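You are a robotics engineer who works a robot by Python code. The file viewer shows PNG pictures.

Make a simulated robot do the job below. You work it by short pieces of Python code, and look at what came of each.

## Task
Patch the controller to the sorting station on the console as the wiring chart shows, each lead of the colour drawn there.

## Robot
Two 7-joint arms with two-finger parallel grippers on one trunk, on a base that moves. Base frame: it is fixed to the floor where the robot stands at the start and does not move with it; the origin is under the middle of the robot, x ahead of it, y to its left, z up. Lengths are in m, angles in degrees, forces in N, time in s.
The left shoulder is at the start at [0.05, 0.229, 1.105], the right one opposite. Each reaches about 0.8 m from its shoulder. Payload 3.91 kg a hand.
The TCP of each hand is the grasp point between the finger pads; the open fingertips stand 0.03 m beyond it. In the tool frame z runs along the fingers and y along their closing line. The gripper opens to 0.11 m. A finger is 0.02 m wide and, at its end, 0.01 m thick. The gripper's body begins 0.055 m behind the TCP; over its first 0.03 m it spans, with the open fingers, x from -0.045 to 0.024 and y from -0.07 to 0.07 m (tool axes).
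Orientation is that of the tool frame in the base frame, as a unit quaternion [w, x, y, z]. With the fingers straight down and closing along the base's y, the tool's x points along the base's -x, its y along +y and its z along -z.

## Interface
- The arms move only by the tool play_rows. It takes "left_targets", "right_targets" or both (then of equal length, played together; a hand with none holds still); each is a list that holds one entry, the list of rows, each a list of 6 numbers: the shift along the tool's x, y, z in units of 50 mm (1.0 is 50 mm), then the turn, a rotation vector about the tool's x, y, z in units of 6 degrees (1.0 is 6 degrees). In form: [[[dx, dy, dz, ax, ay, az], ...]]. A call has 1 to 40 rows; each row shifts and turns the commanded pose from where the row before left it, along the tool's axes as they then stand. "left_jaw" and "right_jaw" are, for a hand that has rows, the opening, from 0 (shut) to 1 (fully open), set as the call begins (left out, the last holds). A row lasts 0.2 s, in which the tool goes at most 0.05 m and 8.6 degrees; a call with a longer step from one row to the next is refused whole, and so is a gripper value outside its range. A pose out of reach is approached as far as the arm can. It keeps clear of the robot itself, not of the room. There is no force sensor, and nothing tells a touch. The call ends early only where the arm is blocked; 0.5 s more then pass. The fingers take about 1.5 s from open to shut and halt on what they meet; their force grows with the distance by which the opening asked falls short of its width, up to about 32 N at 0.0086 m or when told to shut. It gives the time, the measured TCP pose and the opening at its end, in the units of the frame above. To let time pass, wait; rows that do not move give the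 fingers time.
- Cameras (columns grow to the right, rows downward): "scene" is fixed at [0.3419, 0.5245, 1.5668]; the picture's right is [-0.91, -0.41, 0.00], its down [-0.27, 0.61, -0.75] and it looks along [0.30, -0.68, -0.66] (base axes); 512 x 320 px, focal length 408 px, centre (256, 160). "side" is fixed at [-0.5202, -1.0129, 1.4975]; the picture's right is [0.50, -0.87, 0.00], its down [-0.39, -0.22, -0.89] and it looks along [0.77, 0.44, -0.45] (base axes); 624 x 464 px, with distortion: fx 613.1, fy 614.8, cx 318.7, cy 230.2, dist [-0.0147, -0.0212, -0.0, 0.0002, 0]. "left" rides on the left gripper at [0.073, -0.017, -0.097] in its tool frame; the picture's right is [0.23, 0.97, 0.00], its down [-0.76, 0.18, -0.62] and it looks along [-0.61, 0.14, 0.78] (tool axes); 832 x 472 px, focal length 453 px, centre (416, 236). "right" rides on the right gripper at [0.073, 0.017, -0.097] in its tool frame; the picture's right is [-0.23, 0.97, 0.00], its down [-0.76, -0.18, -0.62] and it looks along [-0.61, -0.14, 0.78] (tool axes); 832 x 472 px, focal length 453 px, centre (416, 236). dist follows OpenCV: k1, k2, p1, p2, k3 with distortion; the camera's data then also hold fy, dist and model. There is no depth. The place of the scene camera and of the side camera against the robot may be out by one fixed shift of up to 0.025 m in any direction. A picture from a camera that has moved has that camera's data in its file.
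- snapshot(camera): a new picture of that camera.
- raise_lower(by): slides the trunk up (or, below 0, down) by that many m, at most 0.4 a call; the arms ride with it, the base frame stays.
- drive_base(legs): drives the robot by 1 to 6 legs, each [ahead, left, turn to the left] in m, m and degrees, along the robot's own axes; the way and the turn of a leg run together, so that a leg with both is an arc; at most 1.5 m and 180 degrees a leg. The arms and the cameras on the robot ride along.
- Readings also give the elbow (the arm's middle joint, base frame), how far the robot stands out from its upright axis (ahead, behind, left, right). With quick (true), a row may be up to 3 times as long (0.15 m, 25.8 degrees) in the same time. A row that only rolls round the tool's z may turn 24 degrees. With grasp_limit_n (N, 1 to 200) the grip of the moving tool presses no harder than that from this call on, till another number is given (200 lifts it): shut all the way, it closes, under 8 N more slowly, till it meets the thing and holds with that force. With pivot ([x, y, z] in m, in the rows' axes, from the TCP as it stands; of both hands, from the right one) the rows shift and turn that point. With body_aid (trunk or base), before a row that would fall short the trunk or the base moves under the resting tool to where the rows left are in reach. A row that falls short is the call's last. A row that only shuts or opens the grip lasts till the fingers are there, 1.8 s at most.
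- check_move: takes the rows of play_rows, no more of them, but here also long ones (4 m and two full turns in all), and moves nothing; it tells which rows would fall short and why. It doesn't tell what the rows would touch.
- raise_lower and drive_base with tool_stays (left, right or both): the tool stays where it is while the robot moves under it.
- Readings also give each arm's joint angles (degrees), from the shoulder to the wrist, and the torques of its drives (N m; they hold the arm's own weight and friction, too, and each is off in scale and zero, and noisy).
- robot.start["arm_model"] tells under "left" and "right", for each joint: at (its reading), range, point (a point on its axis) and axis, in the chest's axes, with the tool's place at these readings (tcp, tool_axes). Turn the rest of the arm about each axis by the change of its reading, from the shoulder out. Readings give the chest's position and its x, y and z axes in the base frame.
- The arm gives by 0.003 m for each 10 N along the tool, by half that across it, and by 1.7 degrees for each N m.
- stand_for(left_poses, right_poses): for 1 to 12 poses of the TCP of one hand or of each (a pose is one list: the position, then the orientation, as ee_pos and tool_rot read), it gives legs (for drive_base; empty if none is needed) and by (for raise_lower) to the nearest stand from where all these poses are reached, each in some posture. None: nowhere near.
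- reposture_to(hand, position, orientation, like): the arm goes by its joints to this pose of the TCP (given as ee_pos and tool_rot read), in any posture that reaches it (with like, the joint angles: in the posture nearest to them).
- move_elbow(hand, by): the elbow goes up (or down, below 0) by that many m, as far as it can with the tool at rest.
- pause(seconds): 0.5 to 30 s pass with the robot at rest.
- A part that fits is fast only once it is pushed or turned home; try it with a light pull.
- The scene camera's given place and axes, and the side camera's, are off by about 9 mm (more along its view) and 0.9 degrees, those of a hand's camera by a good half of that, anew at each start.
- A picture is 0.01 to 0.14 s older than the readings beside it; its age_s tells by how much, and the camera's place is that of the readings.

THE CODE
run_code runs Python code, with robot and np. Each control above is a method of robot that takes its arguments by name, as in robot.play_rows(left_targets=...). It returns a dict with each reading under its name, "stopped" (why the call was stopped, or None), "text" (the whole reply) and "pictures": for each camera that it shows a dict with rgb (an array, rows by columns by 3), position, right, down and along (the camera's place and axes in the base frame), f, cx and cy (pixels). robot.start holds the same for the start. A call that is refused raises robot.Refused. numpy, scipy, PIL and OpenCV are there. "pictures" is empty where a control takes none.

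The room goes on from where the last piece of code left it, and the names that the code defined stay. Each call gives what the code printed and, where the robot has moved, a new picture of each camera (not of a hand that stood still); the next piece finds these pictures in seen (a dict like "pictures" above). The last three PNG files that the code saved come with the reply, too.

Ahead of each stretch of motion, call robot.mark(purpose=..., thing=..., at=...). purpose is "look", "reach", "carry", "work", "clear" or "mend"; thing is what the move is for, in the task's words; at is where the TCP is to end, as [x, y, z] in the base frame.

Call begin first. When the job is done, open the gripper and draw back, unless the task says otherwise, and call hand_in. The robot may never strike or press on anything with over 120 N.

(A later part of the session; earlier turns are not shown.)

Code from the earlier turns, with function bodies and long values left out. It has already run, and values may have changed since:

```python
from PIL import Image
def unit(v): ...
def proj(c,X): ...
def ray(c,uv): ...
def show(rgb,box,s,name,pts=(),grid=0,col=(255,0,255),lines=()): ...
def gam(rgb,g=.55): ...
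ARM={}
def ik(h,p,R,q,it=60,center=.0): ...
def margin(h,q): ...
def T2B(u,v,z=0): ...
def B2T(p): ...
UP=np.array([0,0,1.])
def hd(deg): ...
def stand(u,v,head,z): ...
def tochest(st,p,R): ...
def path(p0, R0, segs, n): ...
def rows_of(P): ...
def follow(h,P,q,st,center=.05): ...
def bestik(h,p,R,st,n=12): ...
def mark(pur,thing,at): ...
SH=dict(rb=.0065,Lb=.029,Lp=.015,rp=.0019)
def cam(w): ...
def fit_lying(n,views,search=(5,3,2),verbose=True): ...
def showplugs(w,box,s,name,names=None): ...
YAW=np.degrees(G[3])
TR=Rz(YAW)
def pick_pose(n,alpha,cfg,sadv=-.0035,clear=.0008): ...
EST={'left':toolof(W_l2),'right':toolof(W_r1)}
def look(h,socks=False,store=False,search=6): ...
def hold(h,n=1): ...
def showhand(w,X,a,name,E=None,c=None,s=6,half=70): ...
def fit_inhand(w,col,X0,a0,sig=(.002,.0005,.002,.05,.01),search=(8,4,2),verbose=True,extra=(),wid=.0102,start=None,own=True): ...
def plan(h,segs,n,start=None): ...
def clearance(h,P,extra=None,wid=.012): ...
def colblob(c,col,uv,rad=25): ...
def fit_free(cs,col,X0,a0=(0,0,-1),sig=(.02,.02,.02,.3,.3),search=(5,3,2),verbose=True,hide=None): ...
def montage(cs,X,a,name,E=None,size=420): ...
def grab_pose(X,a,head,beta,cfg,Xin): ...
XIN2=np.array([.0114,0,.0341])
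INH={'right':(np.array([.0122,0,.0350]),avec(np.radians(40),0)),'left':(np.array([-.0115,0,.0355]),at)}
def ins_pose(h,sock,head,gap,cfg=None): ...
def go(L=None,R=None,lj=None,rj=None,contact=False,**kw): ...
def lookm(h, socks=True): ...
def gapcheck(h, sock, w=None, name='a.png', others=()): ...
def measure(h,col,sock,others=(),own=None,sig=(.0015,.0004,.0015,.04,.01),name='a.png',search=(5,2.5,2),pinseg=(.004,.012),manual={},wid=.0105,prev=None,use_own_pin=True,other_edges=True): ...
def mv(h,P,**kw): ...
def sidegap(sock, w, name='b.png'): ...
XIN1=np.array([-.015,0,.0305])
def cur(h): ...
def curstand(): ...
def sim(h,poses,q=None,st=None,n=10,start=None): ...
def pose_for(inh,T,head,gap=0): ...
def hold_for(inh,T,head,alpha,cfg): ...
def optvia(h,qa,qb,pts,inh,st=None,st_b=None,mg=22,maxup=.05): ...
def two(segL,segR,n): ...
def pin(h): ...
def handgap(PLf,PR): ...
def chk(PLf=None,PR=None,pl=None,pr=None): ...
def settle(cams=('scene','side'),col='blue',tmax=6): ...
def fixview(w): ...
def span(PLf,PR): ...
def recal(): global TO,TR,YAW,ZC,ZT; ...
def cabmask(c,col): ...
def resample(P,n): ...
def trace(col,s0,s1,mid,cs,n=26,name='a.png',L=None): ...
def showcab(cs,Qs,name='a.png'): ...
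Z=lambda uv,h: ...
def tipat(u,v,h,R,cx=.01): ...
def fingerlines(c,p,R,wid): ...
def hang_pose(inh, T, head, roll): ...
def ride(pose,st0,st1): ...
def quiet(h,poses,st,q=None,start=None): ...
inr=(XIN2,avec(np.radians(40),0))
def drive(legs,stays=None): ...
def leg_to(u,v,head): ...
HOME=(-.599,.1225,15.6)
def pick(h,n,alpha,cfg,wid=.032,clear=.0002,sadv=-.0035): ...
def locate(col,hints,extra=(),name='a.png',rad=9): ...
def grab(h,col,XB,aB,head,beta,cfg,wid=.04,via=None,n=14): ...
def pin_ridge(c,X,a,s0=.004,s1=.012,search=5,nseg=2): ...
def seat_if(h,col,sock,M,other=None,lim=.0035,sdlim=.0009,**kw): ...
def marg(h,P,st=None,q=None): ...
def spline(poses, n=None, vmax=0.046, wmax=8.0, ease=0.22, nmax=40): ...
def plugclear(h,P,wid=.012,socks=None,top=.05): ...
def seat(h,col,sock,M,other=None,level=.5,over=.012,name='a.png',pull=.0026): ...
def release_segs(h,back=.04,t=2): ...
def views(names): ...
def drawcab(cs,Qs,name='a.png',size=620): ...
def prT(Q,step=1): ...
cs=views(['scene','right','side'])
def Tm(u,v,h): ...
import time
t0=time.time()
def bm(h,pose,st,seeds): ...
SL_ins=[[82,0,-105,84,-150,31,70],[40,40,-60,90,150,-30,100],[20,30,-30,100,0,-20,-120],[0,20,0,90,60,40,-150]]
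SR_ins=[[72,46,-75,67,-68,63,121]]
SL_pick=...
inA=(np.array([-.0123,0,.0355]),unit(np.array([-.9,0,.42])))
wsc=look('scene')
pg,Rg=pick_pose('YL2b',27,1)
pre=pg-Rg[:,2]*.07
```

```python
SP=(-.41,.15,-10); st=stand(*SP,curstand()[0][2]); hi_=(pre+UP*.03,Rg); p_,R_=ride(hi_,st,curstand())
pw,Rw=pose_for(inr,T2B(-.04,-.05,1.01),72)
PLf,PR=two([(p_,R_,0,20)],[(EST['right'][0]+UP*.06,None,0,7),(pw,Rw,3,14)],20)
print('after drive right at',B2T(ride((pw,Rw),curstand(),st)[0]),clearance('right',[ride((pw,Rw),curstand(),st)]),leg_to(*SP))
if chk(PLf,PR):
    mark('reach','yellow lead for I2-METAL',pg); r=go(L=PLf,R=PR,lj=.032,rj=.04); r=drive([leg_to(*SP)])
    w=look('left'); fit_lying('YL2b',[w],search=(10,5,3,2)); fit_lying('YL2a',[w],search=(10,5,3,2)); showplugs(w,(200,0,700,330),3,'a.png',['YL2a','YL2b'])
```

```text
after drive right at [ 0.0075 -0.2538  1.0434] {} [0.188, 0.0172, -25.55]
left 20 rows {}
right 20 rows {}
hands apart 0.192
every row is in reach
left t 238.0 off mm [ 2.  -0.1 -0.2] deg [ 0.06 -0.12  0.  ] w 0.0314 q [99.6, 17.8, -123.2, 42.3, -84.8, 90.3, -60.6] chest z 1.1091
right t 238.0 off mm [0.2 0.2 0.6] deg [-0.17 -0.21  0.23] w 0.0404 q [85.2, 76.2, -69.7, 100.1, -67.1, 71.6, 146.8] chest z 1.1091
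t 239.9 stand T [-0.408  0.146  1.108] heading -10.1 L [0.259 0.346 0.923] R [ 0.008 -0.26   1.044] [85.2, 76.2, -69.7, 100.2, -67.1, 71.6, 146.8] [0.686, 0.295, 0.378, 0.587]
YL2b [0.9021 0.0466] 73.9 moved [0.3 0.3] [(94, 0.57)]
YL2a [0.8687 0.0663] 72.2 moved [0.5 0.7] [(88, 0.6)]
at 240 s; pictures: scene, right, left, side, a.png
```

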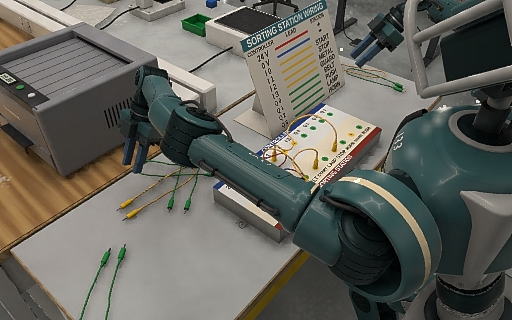

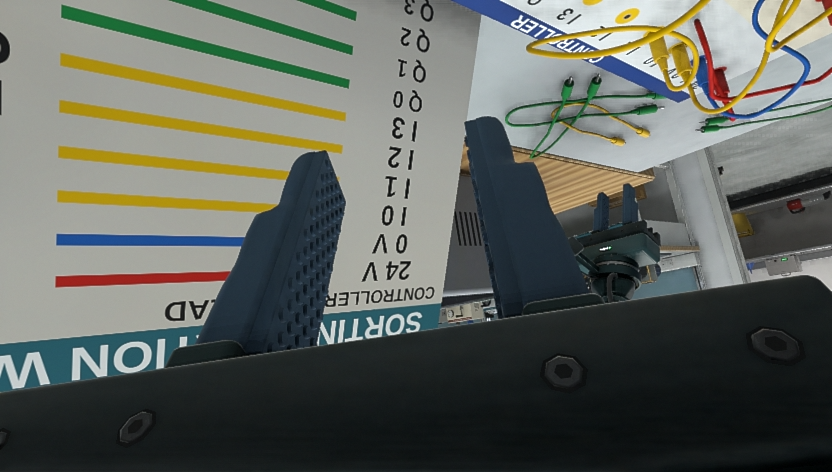

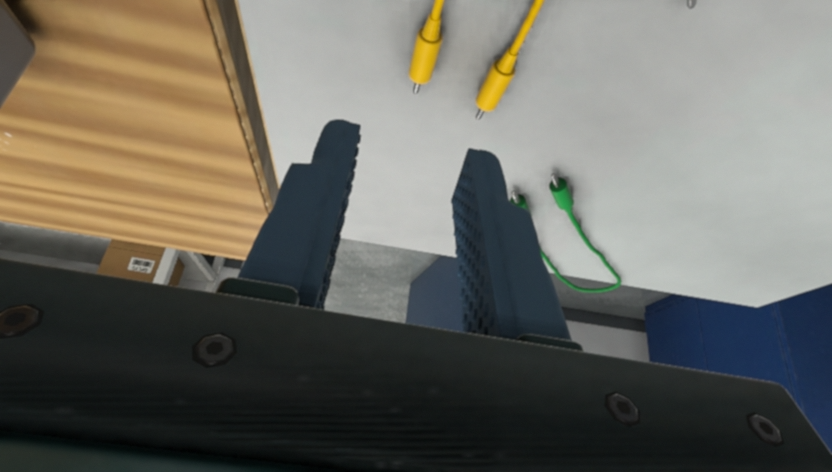

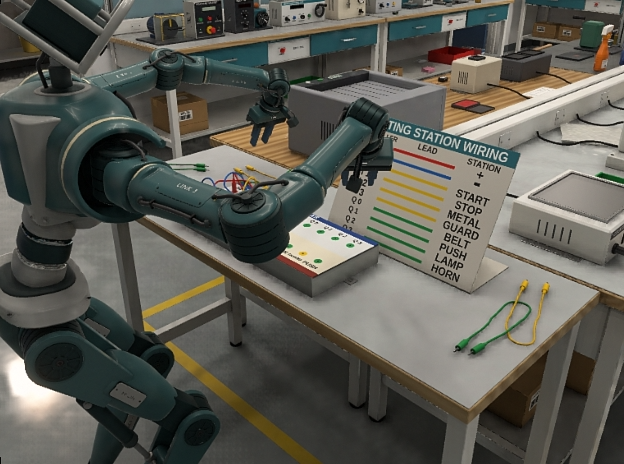

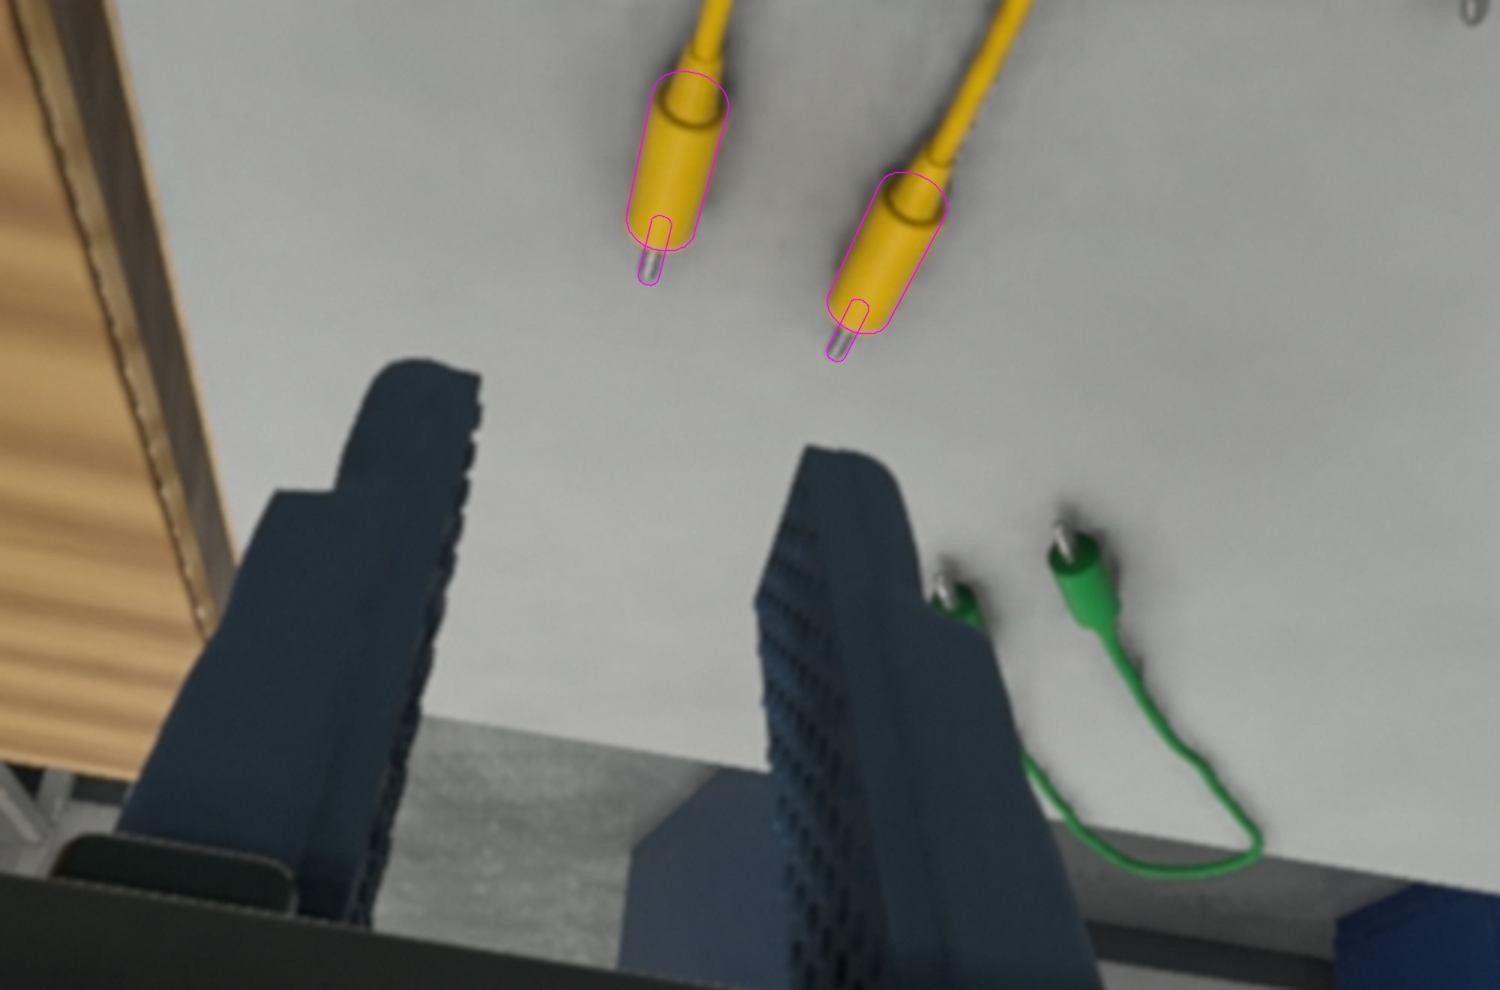

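```python
pg,Rg=pick_pose('YL2b',27,1,clear=.0002,sadv=-.0045)
if chk(plan('left',[(pg+UP*.012,Rg,0,6),(pg,None,3,8)],9)): print(pick('left','YL2b',27,1,sadv=-.0045)); print(INH['left'])
```

```text
left 9 rows {('finger', 'table'): (0.2, 9)}
hands apart 0.489
every row is in reach
left t 241.9 off mm [-0.5  0.2  1.8] deg [-0.07 -0.05 -0.39] w 0.0314 q [90.5, 20.5, -124.3, 40.2, -87.1, 81.7, -59.5] chest z 1.1084
in hand X mm [-14.19  -0.26  38.81] beta,gam [-61.3  -0.5] sd [0.27 0.05 0.38] [0.4 0.2] tip [-26.91  -0.39  45.77] [(98, 0.21)]
left t 242.7 off mm [-0.4  0.2  1.4] deg [-0.05 -0.03 -0.27] w 0.0109 q [90.5, 20.5, -124.3, 40.2, -87.1, 81.7, -59.5] chest z 1.1084
in hand X mm [-14.42  -0.31  38.78] beta,gam [-62.3  -0.8] sd [0.35 0.1  0.52] [0.5 0.3] tip [-27.26  -0.51  45.51] [(25, 0.18)]
True
(array([-0.0144, -0.0003,  0.0388]), array([-0.8857, -0.0139,  0.4641]))
at 243 s; pictures: scene, left, side, a.png
```

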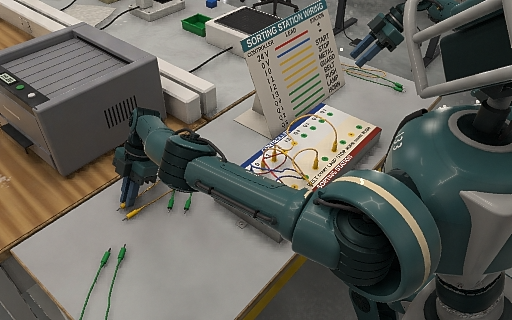

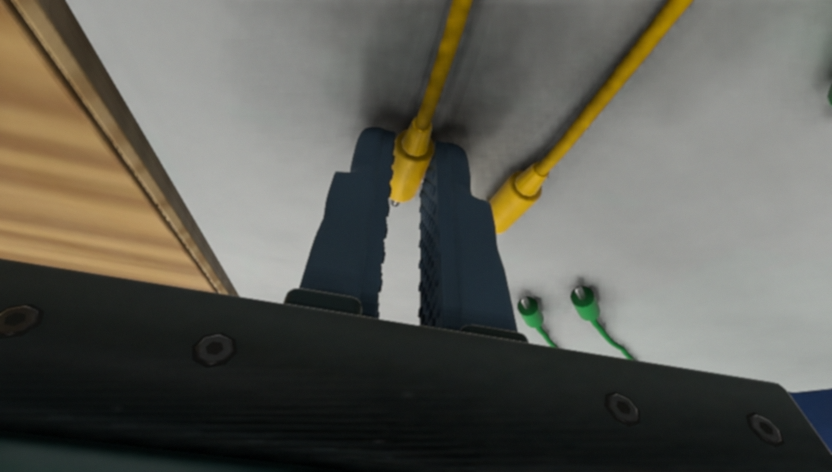

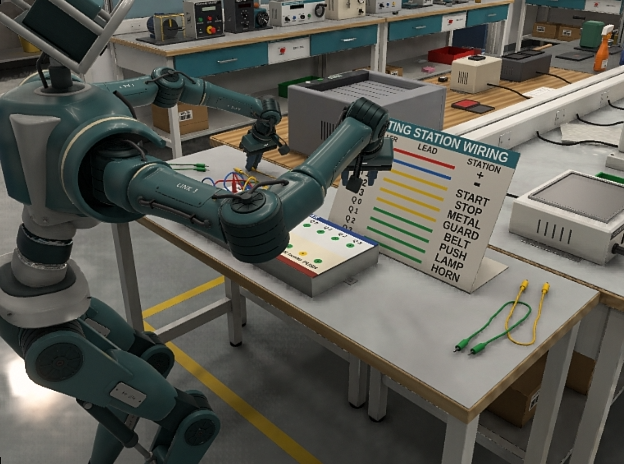

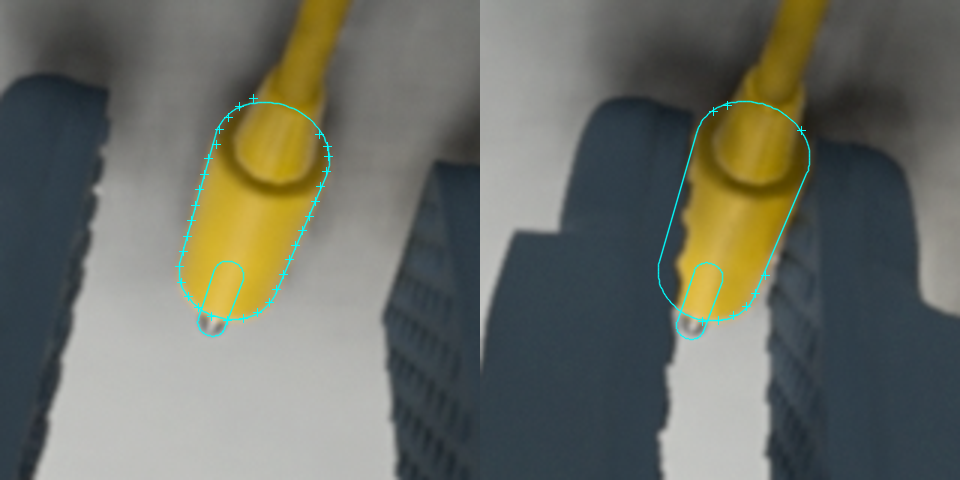

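```python
inh=INH['left']; p0,R0=EST['left']; stH=stand(*HOME,curstand()[0][2])
for hh,ro in[(-15,25),(-30,30),(-30,45),(-20,40),(-40,45)]:
    hp=hang_pose(inh,T2B(-.02,-.01,1.315),hh,ro); print(hh,ro,(TR.T@hp[1]@-inh[1]).round(2),bestik('left',*hp,curstand(),8)[:2],bestik('left',*hp,stH,8)[:2])
```

```text
-15 25 [-0.    0.42  0.91] [(28, [140, 12, -78, 102, -107, 87, 108], np.float64(1.35)), (28, [140, 11, -78, 102, 72, -87, -72], np.float64(1.35))] [(8, [128, -15, -82, 52, -101, 51, 70], np.float64(1.29)), (7, [124, -16, -75, 52, 71, -54, -112], np.float64(1.28))]
-30 30 [-0.    0.5   0.87] [(31, [126, 19, -68, 113, 58, -81, -77], np.float64(1.29)), (31, [129, 20, -71, 113, -120, 78, 104], np.float64(1.3))] [(16, [120, -7, -79, 62, -103, 36, 63], np.float64(1.26)), (15, [116, -8, -73, 62, 72, -39, -119], np.float64(1.25))]
-30 45 [-0.    0.71  0.71] [(23, [128, 22, -76, 121, 47, -75, -56], np.float64(1.29)), (23, [121, 20, -69, 121, -136, 80, 119], np.float64(1.27))] [(20, [122, -3, -90, 70, 56, -22, -77], np.float64(1.27)), (19, [114, -4, -78, 70, -126, 29, 91], np.float64(1.24))]
-20 40 [-0.    0.64  0.77] [(31, [133, 17, -74, 113, -121, 84, 122], np.float64(1.32))] [(15, [120, -8, -79, 65, -116, 40, 88], np.float64(1.27)), (14, [115, -9, -72, 65, 58, -45, -96], np.float64(1.24))]
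-40 45 [-0.    0.71  0.71] [(19, [113, 24, -66, 125, -143, 72, 111], np.float64(1.23)), (19, [121, 27, -74, 125, 38, -67, -62], np.float64(1.26))] [(21, [124, -2, -99, 70, 25, -7, -47], np.float64(1.28)), (20, [105, -3, -71, 70, -122, 22, 72], np.float64(1.2))]
at 243 s; pictures: none, as the robot has not moved
```

```python
hp=hang_pose(inh,T2B(-.02,-.01,1.315),-25,35); qh=np.radians([130,17,-73,113,-119,81,112])
vs=optvia('left',cur('left'),qh,[T2B(.235,.375,.93),T2B(.215,.335,1.08),T2B(.19,.32,1.24),T2B(.08,.17,1.31)],inh,mg=18)
P1=spline([(p0,R0),(p0+UP*.03,R0)]+vs[:3],n=26); print(len(P1)-1,marg('left',P1)); ok=chk(P1,None,pin('left'))
P2=spline([vs[2],vs[3],hp],n=20); print(robot.check_move(left_targets=[rows_of(P1[::2]+[P1[-1]]+P2[2::2])])['text'])
```

```text
via [104, 35, -109, 61, -84, 89, -35] tool head 70 pitch -80 pin(T) [-0.28  0.9  -0.34]
   via [114, 44, -93, 74, -83, 91, -9] tool head -22 pitch -72 pin(T) [-0.4   0.61 -0.69]
   via [123, 49, -79, 80, -87, 90, 17] tool head -26 pitch -49 pin(T) [-0.3   0.19 -0.93]
   via [128, 40, -69, 101, -94, 86, 62] tool head -30 pitch -31 pin(T) [-0.16 -0.17 -0.97]
26 (0.0, [27, 27, 23, 23, 23, 23, 24, 26, 28], [127, 49, -85, 80, -84, 87, 17])
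left 26 rows {('finger', 'table'): (0.7, 0), ('pin', 'table'): (3.8, 0)}
hands apart 0.519
every row is in reach
left hand would fall short: row 23, 24 (row 23: the arm would meet the robot's body; short by 0.005 m and 1.0 degrees; the last pose is in reach with the trunk moved by -0.05 m; with body_aid the robot looks for a place from which the rows are in reach)
at 243 s; pictures: scene, side
```

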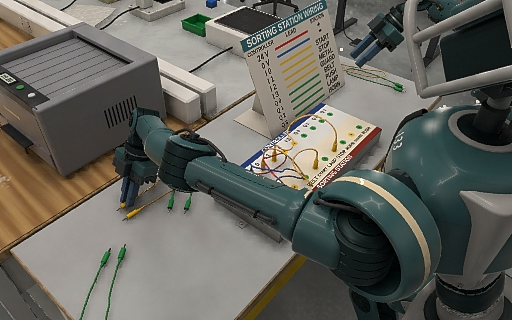

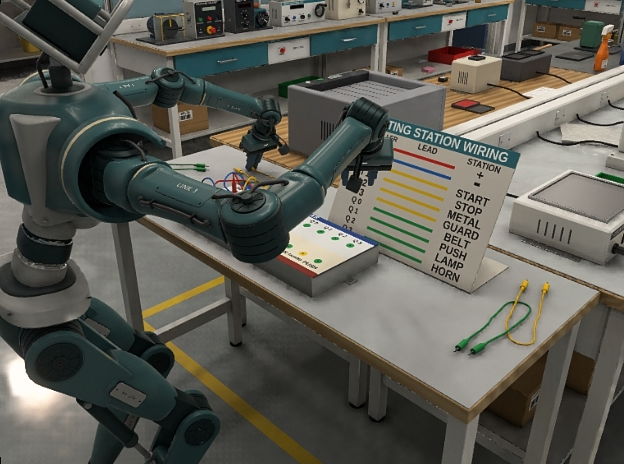

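```python
mark('carry','yellow lead for I2-METAL',P1[-1][0]); r=mv('left',P1)
show(gam(look('scene')['c']['rgb'],.8),(40,20,300,250),5,'a.png'); show(gam(look('right')['c']['rgb'],.8),(450,0,832,330),3,'b.png')
```

```text
left t 248.8 off mm [ 1.3 -1.1  0.2] deg [-0.08  0.02  0.01] w 0.0109 q [138.2, 48.6, -102.9, 79.6, -74.3, 79.0, 15.1] chest z 1.1084
at 250 s; pictures: scene, left, side, a.png, b.png
```

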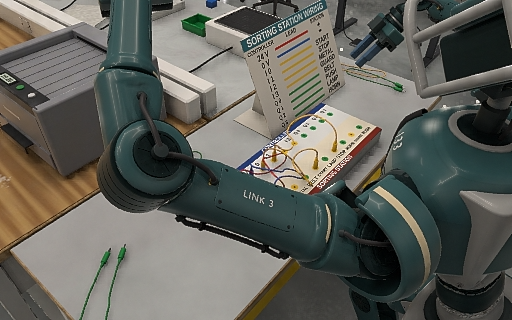

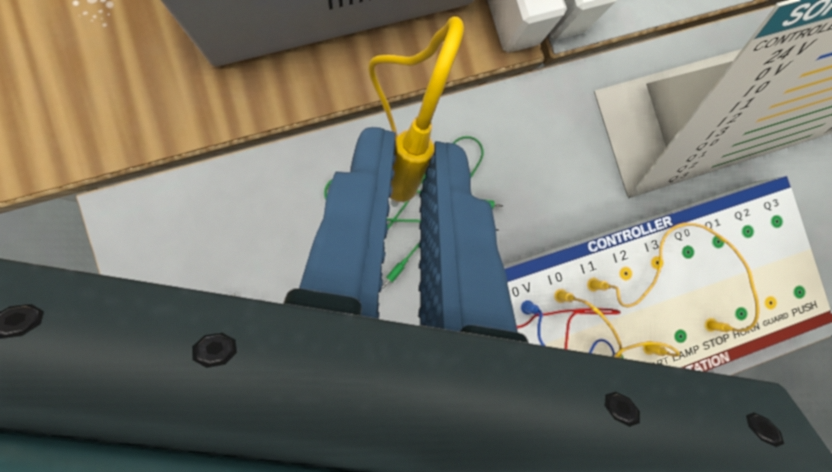

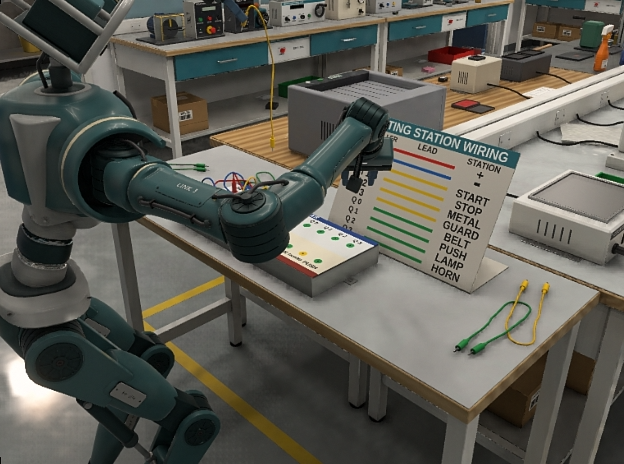

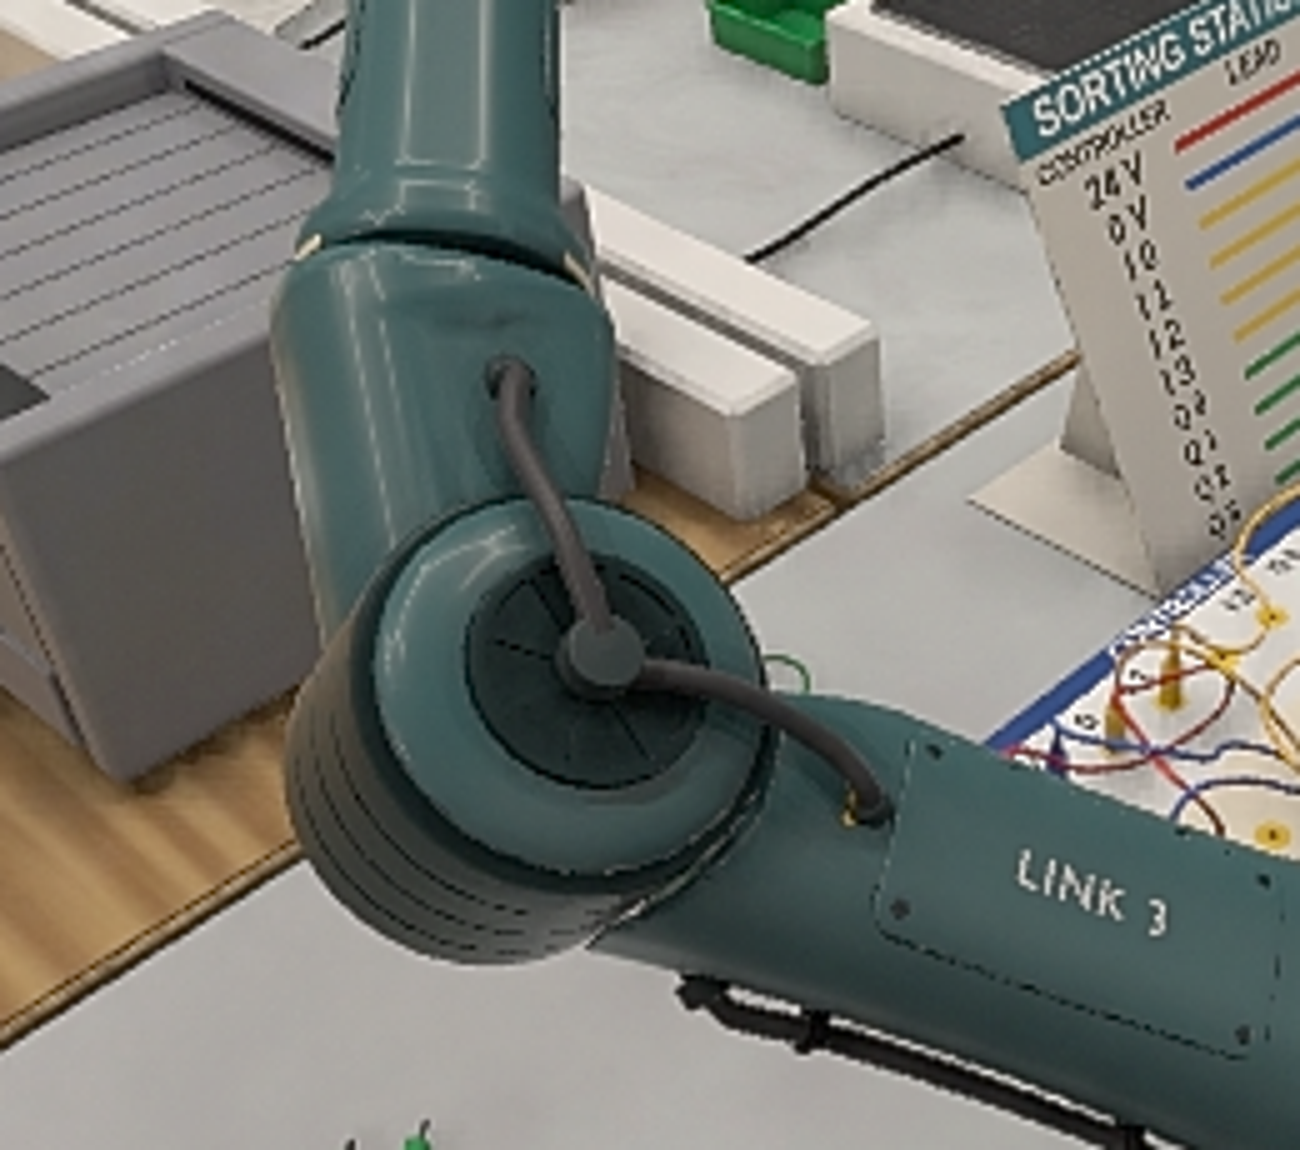

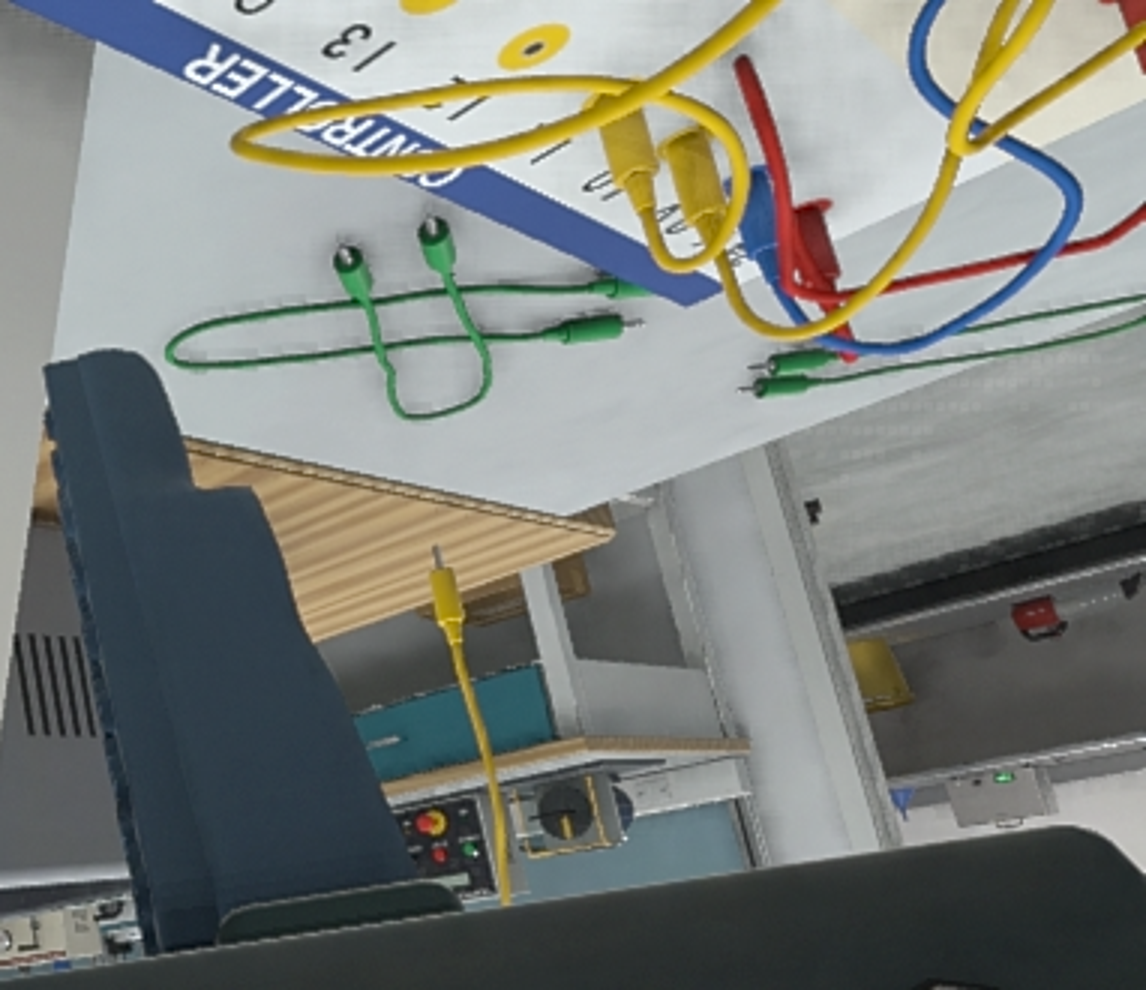

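```python
for T_,hh,ro in[((.025,.01,1.32),-25,35),((.03,.02,1.32),-35,30),((.03,.02,1.32),-30,25),((.04,.03,1.32),-35,25)]:
    hp=hang_pose(inh,T2B(*T_),hh,ro); P2=plan('left',[(EST['left'][0]+UP*.075,None,0,8),(hp[0],None,2,20),(None,hp[1],0,20)],20)
    Q,E=follow('left',P2,cur('left'),curstand(),center=.06); q=Q[-1]; ms=[]
    for k in np.linspace(0,1,8):
        s_=np.array(SP)*(1-k)+np.array(HOME)*k; q,e=ik('left',*tochest(stand(*s_,1.108),*hp),q,it=15,center=.06); ms.append(round(margin('left',q)) if e<.002 else -1)
    print(T_,hh,ro,len(P2)-1,robot.check_move(left_targets=[rows_of(P2)])['text'][:150],np.degrees(Q[-1]).round(),ms,np.degrees(q).round())
```

```text
(0.025, 0.01, 1.32) -25 35 20 every row is in reach [ 132.   25.  -79.  112. -120.   72.  109.] [34, 39, 41, 38, 33, 27, 21, 12] [ 118.  -11.  -78.   50. -101.   35.   59.]
(0.03, 0.02, 1.32) -35 30 20 every row is in reach [ 128.   31.  -77.  113. -119.   63.   95.] [32, 37, 44, 42, 37, 30, 23, 13] [114. -10. -73.  47. -87.  34.  31.]
(0.03, 0.02, 1.32) -30 25 20 every row is in reach [ 132.   27.  -78.  109. -113.   69.   93.] [36, 41, 43, 39, 33, 27, 20, 10] [117. -13. -73.  42. -91.  40.  35.]
(0.04, 0.03, 1.32) -35 25 20 every row is in reach [ 129.   31.  -77.  111. -113.   63.   87.] [35, 40, 46, 42, 36, 29, 21, 10] [115. -13. -70.  39. -84.  39.  20.]
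at 251 s; pictures: scene, side
```

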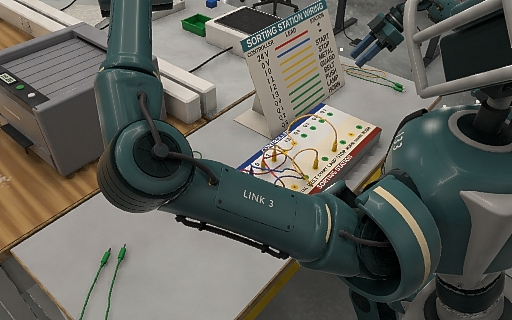

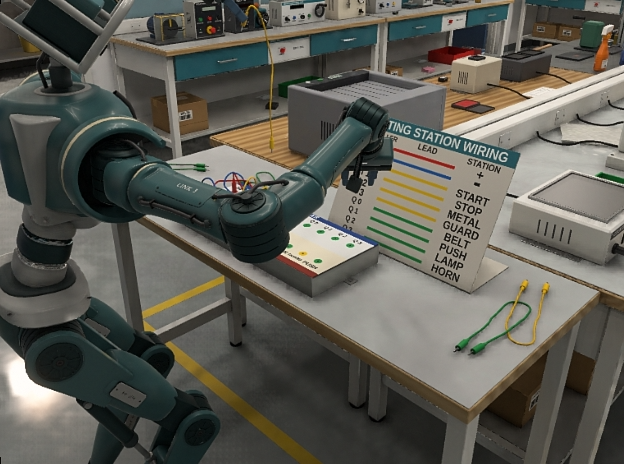

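```python
hp=hang_pose(inh,T2B(.02,.01,1.32),-27,35)
for s_ in[HOME,(-.6,.14,10),(-.58,.15,12),(-.62,.15,12),(-.6,.16,6),(-.58,.12,15.6)]:
    st=stand(*s_,1.108); q,e=ik('left',*tochest(st,*hp),np.radians([118,-11,-78,50,-101,35,59]),center=.06)
    o=quiet('left',[pose_for(inh,T2B(0,.13,1.1),-30),pose_for(inh,T2B(-.09,.15,.9),-42),pose_for(inh,'METAL',-42,-.012)],st,q=q,start=hp)
    o2=quiet('right',[pose_for(inr,T2B(.05,.04,.98),70),pose_for(inr,'I2',84,-.012)],st)
    print(s_,round(margin('left',q)),o[1:],o2)
```

```text
(-0.599, 0.1225, 15.6) 14 [([73, 26, -87, 107, -142, 35, 43], 0.0, 22), ([56, 14, -75, 91, -142, 35, 23], 0.0, 22)] [([89, 54, -79, 79, -72, 65, 147], 0.0, 24), ([74, 50, -80, 66, -63, 62, 116], 0.0, 25)]
(-0.6, 0.14, 10) 19 [([71, 30, -86, 111, -148, 39, 48], 0.0, 16), ([53, 18, -71, 95, -148, 38, 27], 0.0, 16)] [([90, 46, -80, 72, -70, 67, 143], 0.0, 24), ([75, 41, -80, 57, -63, 66, 112], 0.0, 29)]
(-0.58, 0.15, 12) 17 [([71, 28, -87, 113, -150, 41, 51], 0.0, 14), ([51, 16, -72, 97, -151, 40, 29], 0.0, 13)] [([89, 54, -80, 81, -70, 66, 146], 0.0, 24), ([74, 50, -80, 68, -62, 63, 114], 0.0, 26)]
(-0.62, 0.15, 12) 10 [([74, 25, -88, 104, -145, 36, 46], 0.0, 19), ([57, 13, -75, 87, -145, 34, 26], 0.0, 19)] [([89, 47, -78, 67, -70, 69, 139], 0.0, 25), ([75, 41, -78, 51, -62, 69, 108], 0.0, 33)]
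(-0.6, 0.16, 6) 21 [([71, 32, -86, 113, -152, 42, 54], 0.0, 12), ([51, 20, -70, 97, -153, 41, 32], 0.0, 11)] [([90, 41, -80, 66, -69, 68, 138], 0.0, 25), ([76, 35, -79, 49, -62, 70, 107], 0.0, 34)]
(-0.58, 0.12, 15.6) 17 [([71, 28, -86, 111, -145, 37, 44], 0.0, 19), ([53, 16, -73, 96, -145, 37, 23], 0.0, 19)] [([89, 57, -80, 85, -73, 64, 151], 0.0, 21), ([74, 54, -81, 73, -64, 60, 119], 0.0, 21)]
at 251 s; pictures: none, as the robot has not moved
```

```python
P2=plan('left',[(EST['left'][0]+UP*.075,None,0,8),(hp[0],None,2,22),(None,hp[1],0,22)],22)
if chk(P2,None,pin('left')):
    mark('carry','yellow lead for I2-METAL',hp[0]); r=mv('left',P2); r=drive([leg_to(-.59,.13,13)],stays='left'); print(r['left_joint angles'])
```

```text
left 22 rows {}
hands apart 0.307
every row is in reach
left t 255.9 off mm [-0.4  0.   1.1] deg [-0.21 -0.08  0.04] w 0.0109 q [149.4, 26.0, -97.6, 113.1, -114.4, 55.9, 117.6] chest z 1.1088
t 260.1 stand T [-0.587  0.13   1.109] heading 12.5 L [-0.005  0.036  1.338] R [-0.044 -0.083  1.044] [85.2, 76.2, -69.7, 100.2, -67.1, 71.5, 146.7] [0.579, 0.295, 0.295, 0.587]
[127.4, -4.0, -95.1, 60.8, -94.2, 26.0, 72.4]
at 260 s; pictures: scene, right, left, side
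```

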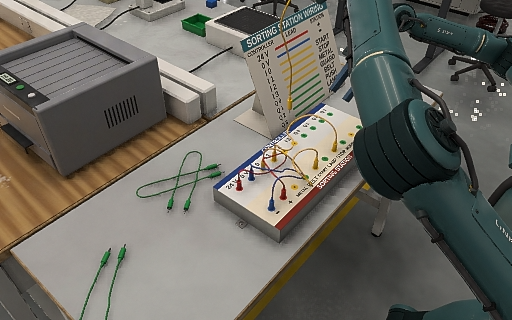

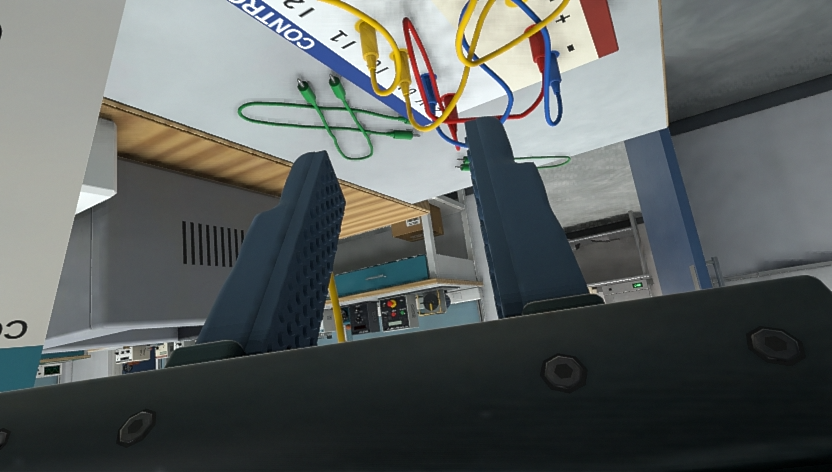

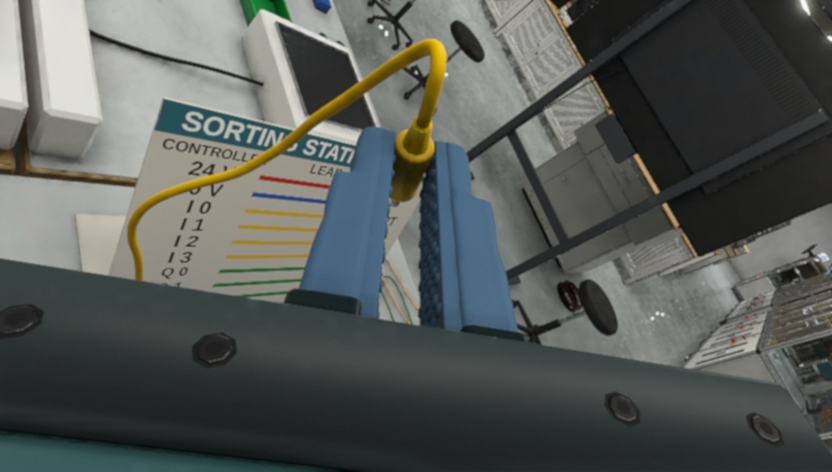

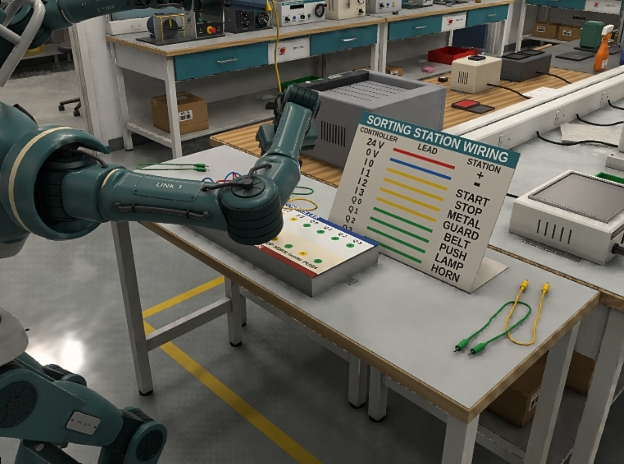

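```python
def vertfix(cA,uvA,cB,uvB):
    # the point on A's ray that lies in the upright plane through B's ray
    dA=ray(cA,uvA); dB=ray(cB,uvB); n=np.cross(dB,UP); return cA['t']+dA*((cB['t']-cA['t'])@n)/(dA@n)
cs=views(['scene','right','side'])
uv=colblob(cs[0],'yellow',(289,104),7); print(uv)
X1=vertfix(cs[0],uv,cs[1],(333,276)); X2=vertfix(cs[0],uv,cs[2],(279,85)); print(B2T(X1),B2T(X2),proj(cs[1],X1))
XB,aB,E=fit_free(cs[:1],'yellow',X1-UP*.013,sig=(.003,.003,.003,.1,.1)); montage(cs[:2],XB,aB,'a.png',size=400)
```

```text
right sees [] mean shift px 
[289.6818 103.0455]
[0.0553 0.0085 0.9967] [0.049  0.0179 1.0042] [326.112  205.7025]
plug [ 0.5977 -0.286   0.9816] T [0.0537 0.0089 0.9816] dir(T) [ 0.051 -0.024 -0.998] sd [1.03 2.43 1.83] [2.9 4.8] [(19, 0.28)]
at 260 s; pictures: a.png
```

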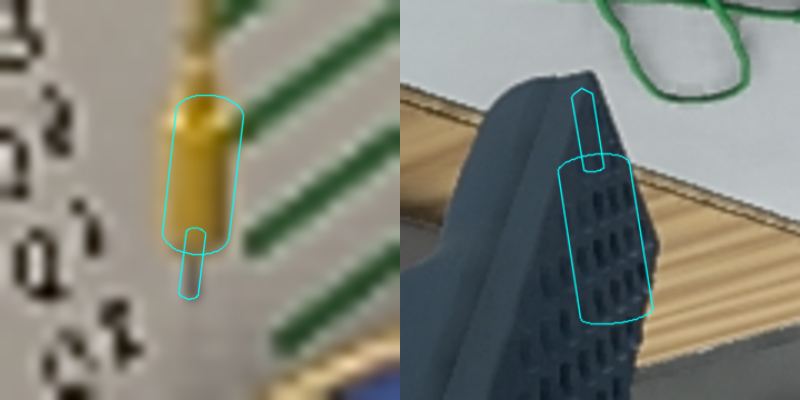

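```python
pb,Rb=grab_pose(XB,-UP,70,39,2,XIN2); f=hd(70+YAW); print(XIN2)
P=plan('right',[(pb-f*.05,Rb,0,8)],8)
if chk(None,P):
    mark('reach','yellow lead, second plug',pb); r=mv('right',P)
    w=look('right'); uvr=proj(cam(w),XB+UP*.013); print(uvr)
    XB,aB=locate('yellow',{'scene':(289.5,103),'right':tuple(uvr)})
```

```text
[0.0114 0.     0.0341]
right 8 rows {}
hands apart 0.18
every row is in reach
right t 262.5 off mm [-0.1  0.6 -0.5] deg [ 0.29 -0.08 -0.15] w 0.0404 q [83.7, 61.0, -71.2, 81.7, -70.9, 71.5, 141.0] chest z 1.1093
[423.386  209.7583]
   right sees [] mean shift px 
[0.0562 0.0078 0.9968] [[-0.1, -0.3], [1.1, -1.7]] [[289.7, 103.0], [416.4, 217.9]]
plug [ 0.5975 -0.2875  0.9835] T [0.054  0.0074 0.9835] dir(T) [-0.111  0.092 -0.99 ] sd [0.44 0.46 0.14] [1.9 2. ] [(19, 0.39), (46, 0.64)]
at 262 s; pictures: scene, right, side, a.png
```

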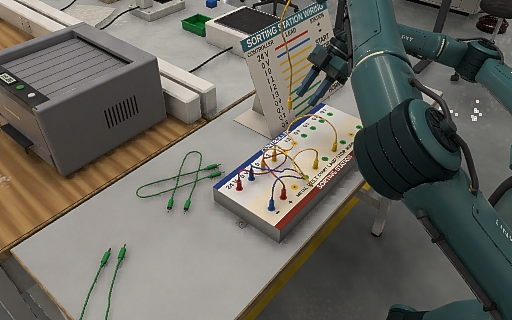

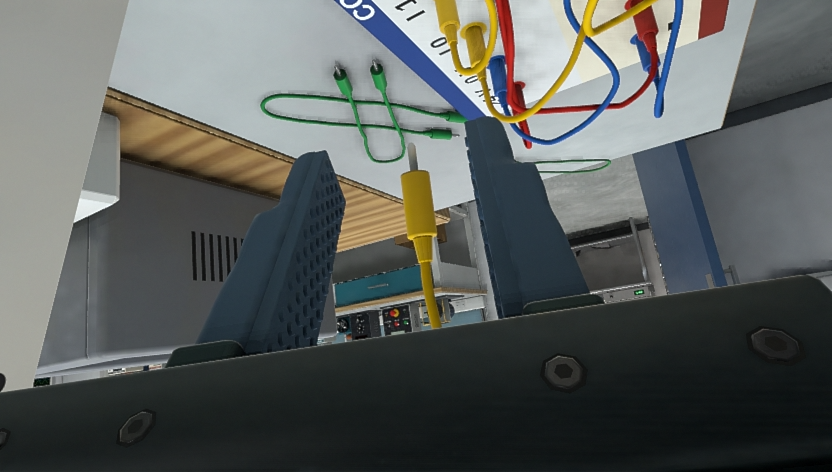

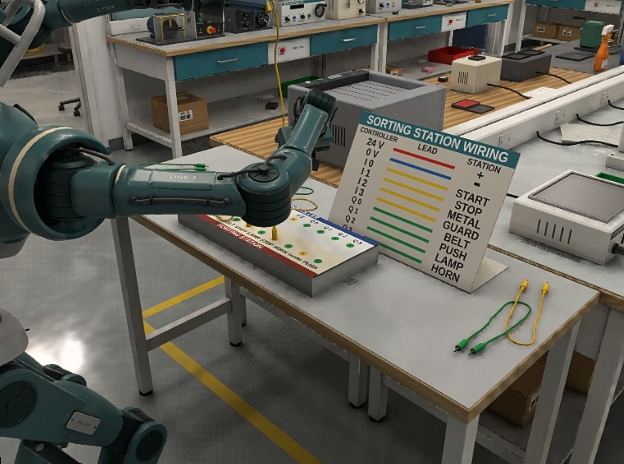

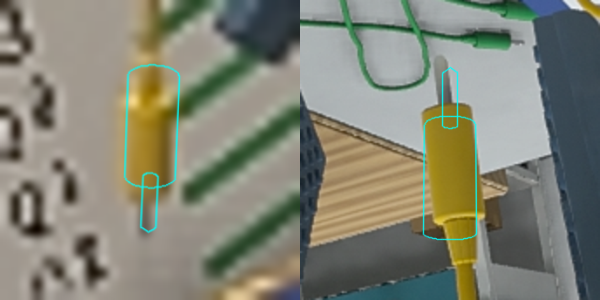

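```python
cs=views(['scene','right'])
XB,aB,E=fit_free(cs,'yellow',XB-UP*.0038,sig=(.004,.004,.004,.06,.06),search=(6,4,2)); montage(cs,XB,aB,'b.png',size=300)
def grab2(h,col,XB,aB,head,beta,cfg,wid=.04,n=6):
    Xin=XIN2 if cfg==2 else XIN1; pb,Rb=grab_pose(XB,unit(aB*.6-UP*.4),head,beta,cfg,Xin)
    P=plan(h,[(pb,Rb,0,n)],n); L,R_=(P,None) if h=='left' else (None,P)
    if not chk(L,R_): return False
    mark('reach','%s lead, second plug'%col,pb); r=go(L=L,R=R_,**{'lj' if h=='left' else 'rj':wid})
    for k in range(2):
        w=look(h); Xg,ag,E=fit_inhand(w,col,Xin,Rb.T@aB,sig=(.003,.005,.003,.04,.05),wid=wid,search=(14,7,3,2)); im0=showhand(w,Xg,ag,None,E[0],half=95,s=3)
        d=Xg-Xin; print('off mm',(d*1e3).round(1))
        if len(E[0])<50: Image.fromarray(im0).save('a.png'); print('plug not seen well'); return False
        if np.linalg.norm(d*[1,.5,1])<.0036: break
        if k==1: Image.fromarray(im0).save('a.png'); return False
        mv(h,plan(h,[(EST[h][0]+EST[h][1]@d*.85,None,0,2)],3))
    r=go(**{'L' if h=='left' else 'R':hold(h),'lj' if h=='left' else 'rj':0})
    w=look(h); X2,a2,E=fit_inhand(w,col,Xg*[1,0,1]+[0,-.0004 if h=='left' else .0003,0],unit(ag*[1,0,1]),sig=(.001,.0004,.001,.025,.01))
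    Image.fromarray(np.hstack([im0,showhand(w,X2,a2,None,E[0],half=95,s=3)])).save('a.png'); INH[h]=(X2,a2)
    return .009<r[h+'_width']<.0115
if len(E[1])>70: print(grab2('right','yellow',XB,aB,70,39,2))
```

```text
right sees [] mean shift px 
plug [ 0.5984 -0.2871  0.9799] T [0.0547 0.008  0.9799] dir(T) [-0.023  0.024 -0.999] sd [0.38 0.41 0.16] [1.3 1.4] [(19, 0.37), (60, 0.24)]
at 262 s; pictures: b.png
```

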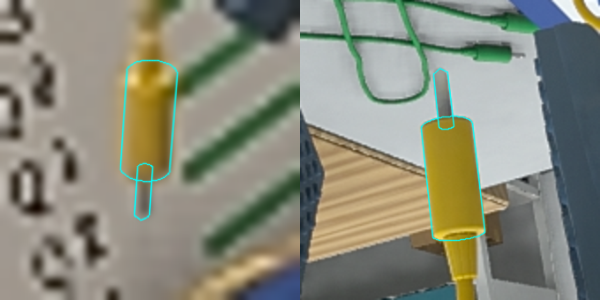

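```python
print(grab2('right','yellow',XB,aB,70,39,2))
```

```text
right 6 rows {}
hands apart 0.156
every row is in reach
right t 264.0 off mm [-0.5  0.5  0.5] deg [-0.25  0.1   0.16] w 0.0404 q [84.7, 53.2, -72.1, 76.9, -73.0, 70.8, 143.9] chest z 1.1093
in hand X mm [11.22 -1.95 35.82] beta,gam [39.5  0.2] sd [0.26 0.09 0.47] [1.5 0.3] tip [20.44 -1.89 47.02] [(82, 0.06)]
off mm [-0.2 -1.9  1.7]
right t 265.0 off mm [-0.3  0.4  0.4] deg [-0.18  0.07  0.11] w 0.01 q [84.7, 53.2, -72.1, 76.9, -72.9, 70.8, 143.9] chest z 1.1093
in hand X mm [11.34  0.01 35.85] beta,gam [40.1 -0.3] sd [0.28 0.11 0.65] [1.3 0.5] tip [20.68 -0.07 46.93] [(36, 0.15)]
True
at 265 s; pictures: scene, right, side, a.png
```

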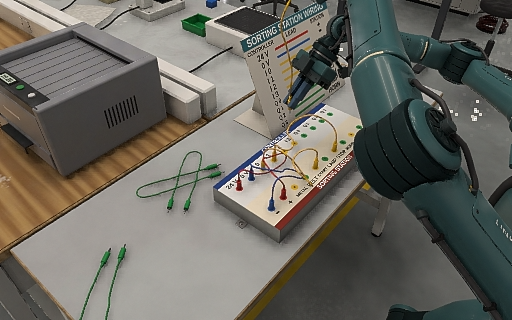

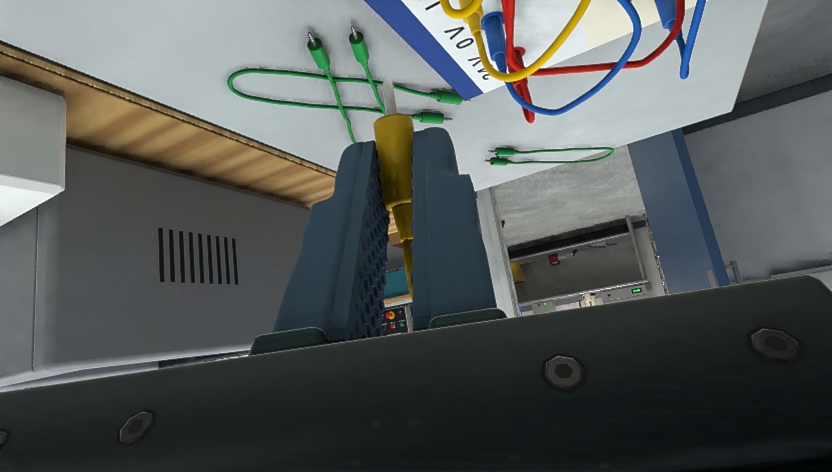

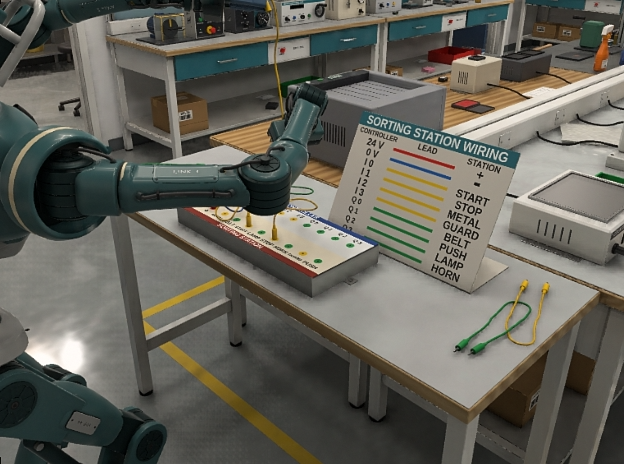

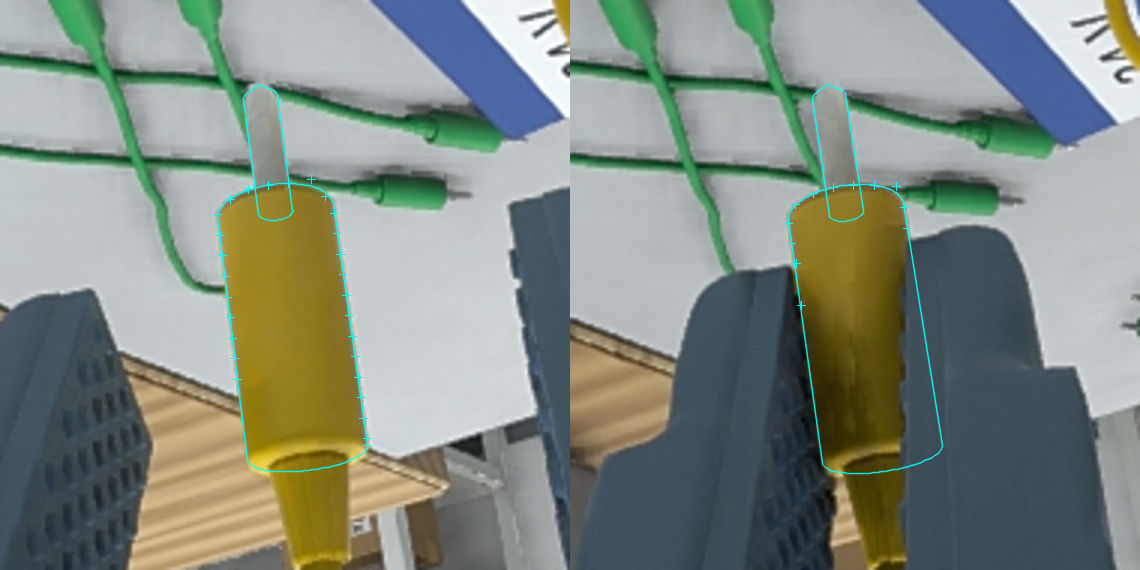

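```python
ph,Rh=ins_pose('right','I2',85,SH['Lp']+.004); pa,Ra=hang_pose(INH['left'],T2B(.045,.14,1.135),-30,15)
PLf,PR=two([(pa,Ra,0,14)],[(ph+UP*.03+TR@[.004,.002,0],Rh,1,11),(ph,None,7,15)],15)
t=robot.check_move(right_targets=[rows_of(PR+[ins_pose('right','I2',85,-.013)])])['text']; print(t,span(PLf,PR),plugclear('right',PR,top=.06))
if chk(PLf,PR,pin('left'),pin('right')) and t=='every row is in reach' and span(PLf,PR).max()<.36:
    mark('carry','yellow plug to I2',ph); r=go(L=PLf,R=PR)
    M=measure('right','yellow','I2',['scene'],sig=(.0004,.0003,.0006,.015,.01))
```

```text
every row is in reach [0.34 0.33 0.32 0.31 0.3  0.29 0.29 0.29] {'I1': 26.0}
left 15 rows {}
right 15 rows {('pin', 'console'): (4.0, 15)}
hands apart 0.154
every row is in reach
left t 268.3 off mm [-0.9 -1.5 -1.4] deg [-0.09  0.25  0.11] w 0.0109 q [117.9, 14.4, -108.4, 82.2, -105.0, 18.9, 61.2] chest z 1.109
right t 268.3 off mm [-1.  -0.2 -0. ] deg [-0.21  0.38  0.08] w 0.01 q [73.0, 47.8, -71.8, 67.3, -68.0, 69.2, 119.0] chest z 1.109
   right sees ['I2', 'BELT'] mean shift px [-3.2  1.5]
   scene sees ['Q3', 'HORN', 'GUARD', 'PUSH'] mean shift px [ 0. -0.]
right I2 tip-socket (u,v,z) mm [-1.27 -0.98  4.29] sd [0.26 0.66 0.39] tilt(T) deg [-0.3  0.1]
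   in hand [11.27 -0.09 35.62] [40.  -0.3] tool off [-1.  -0.5  0.1] edges [34, 0] pins [[], []]
at 268 s; pictures: scene, right, left, side, a.png
```

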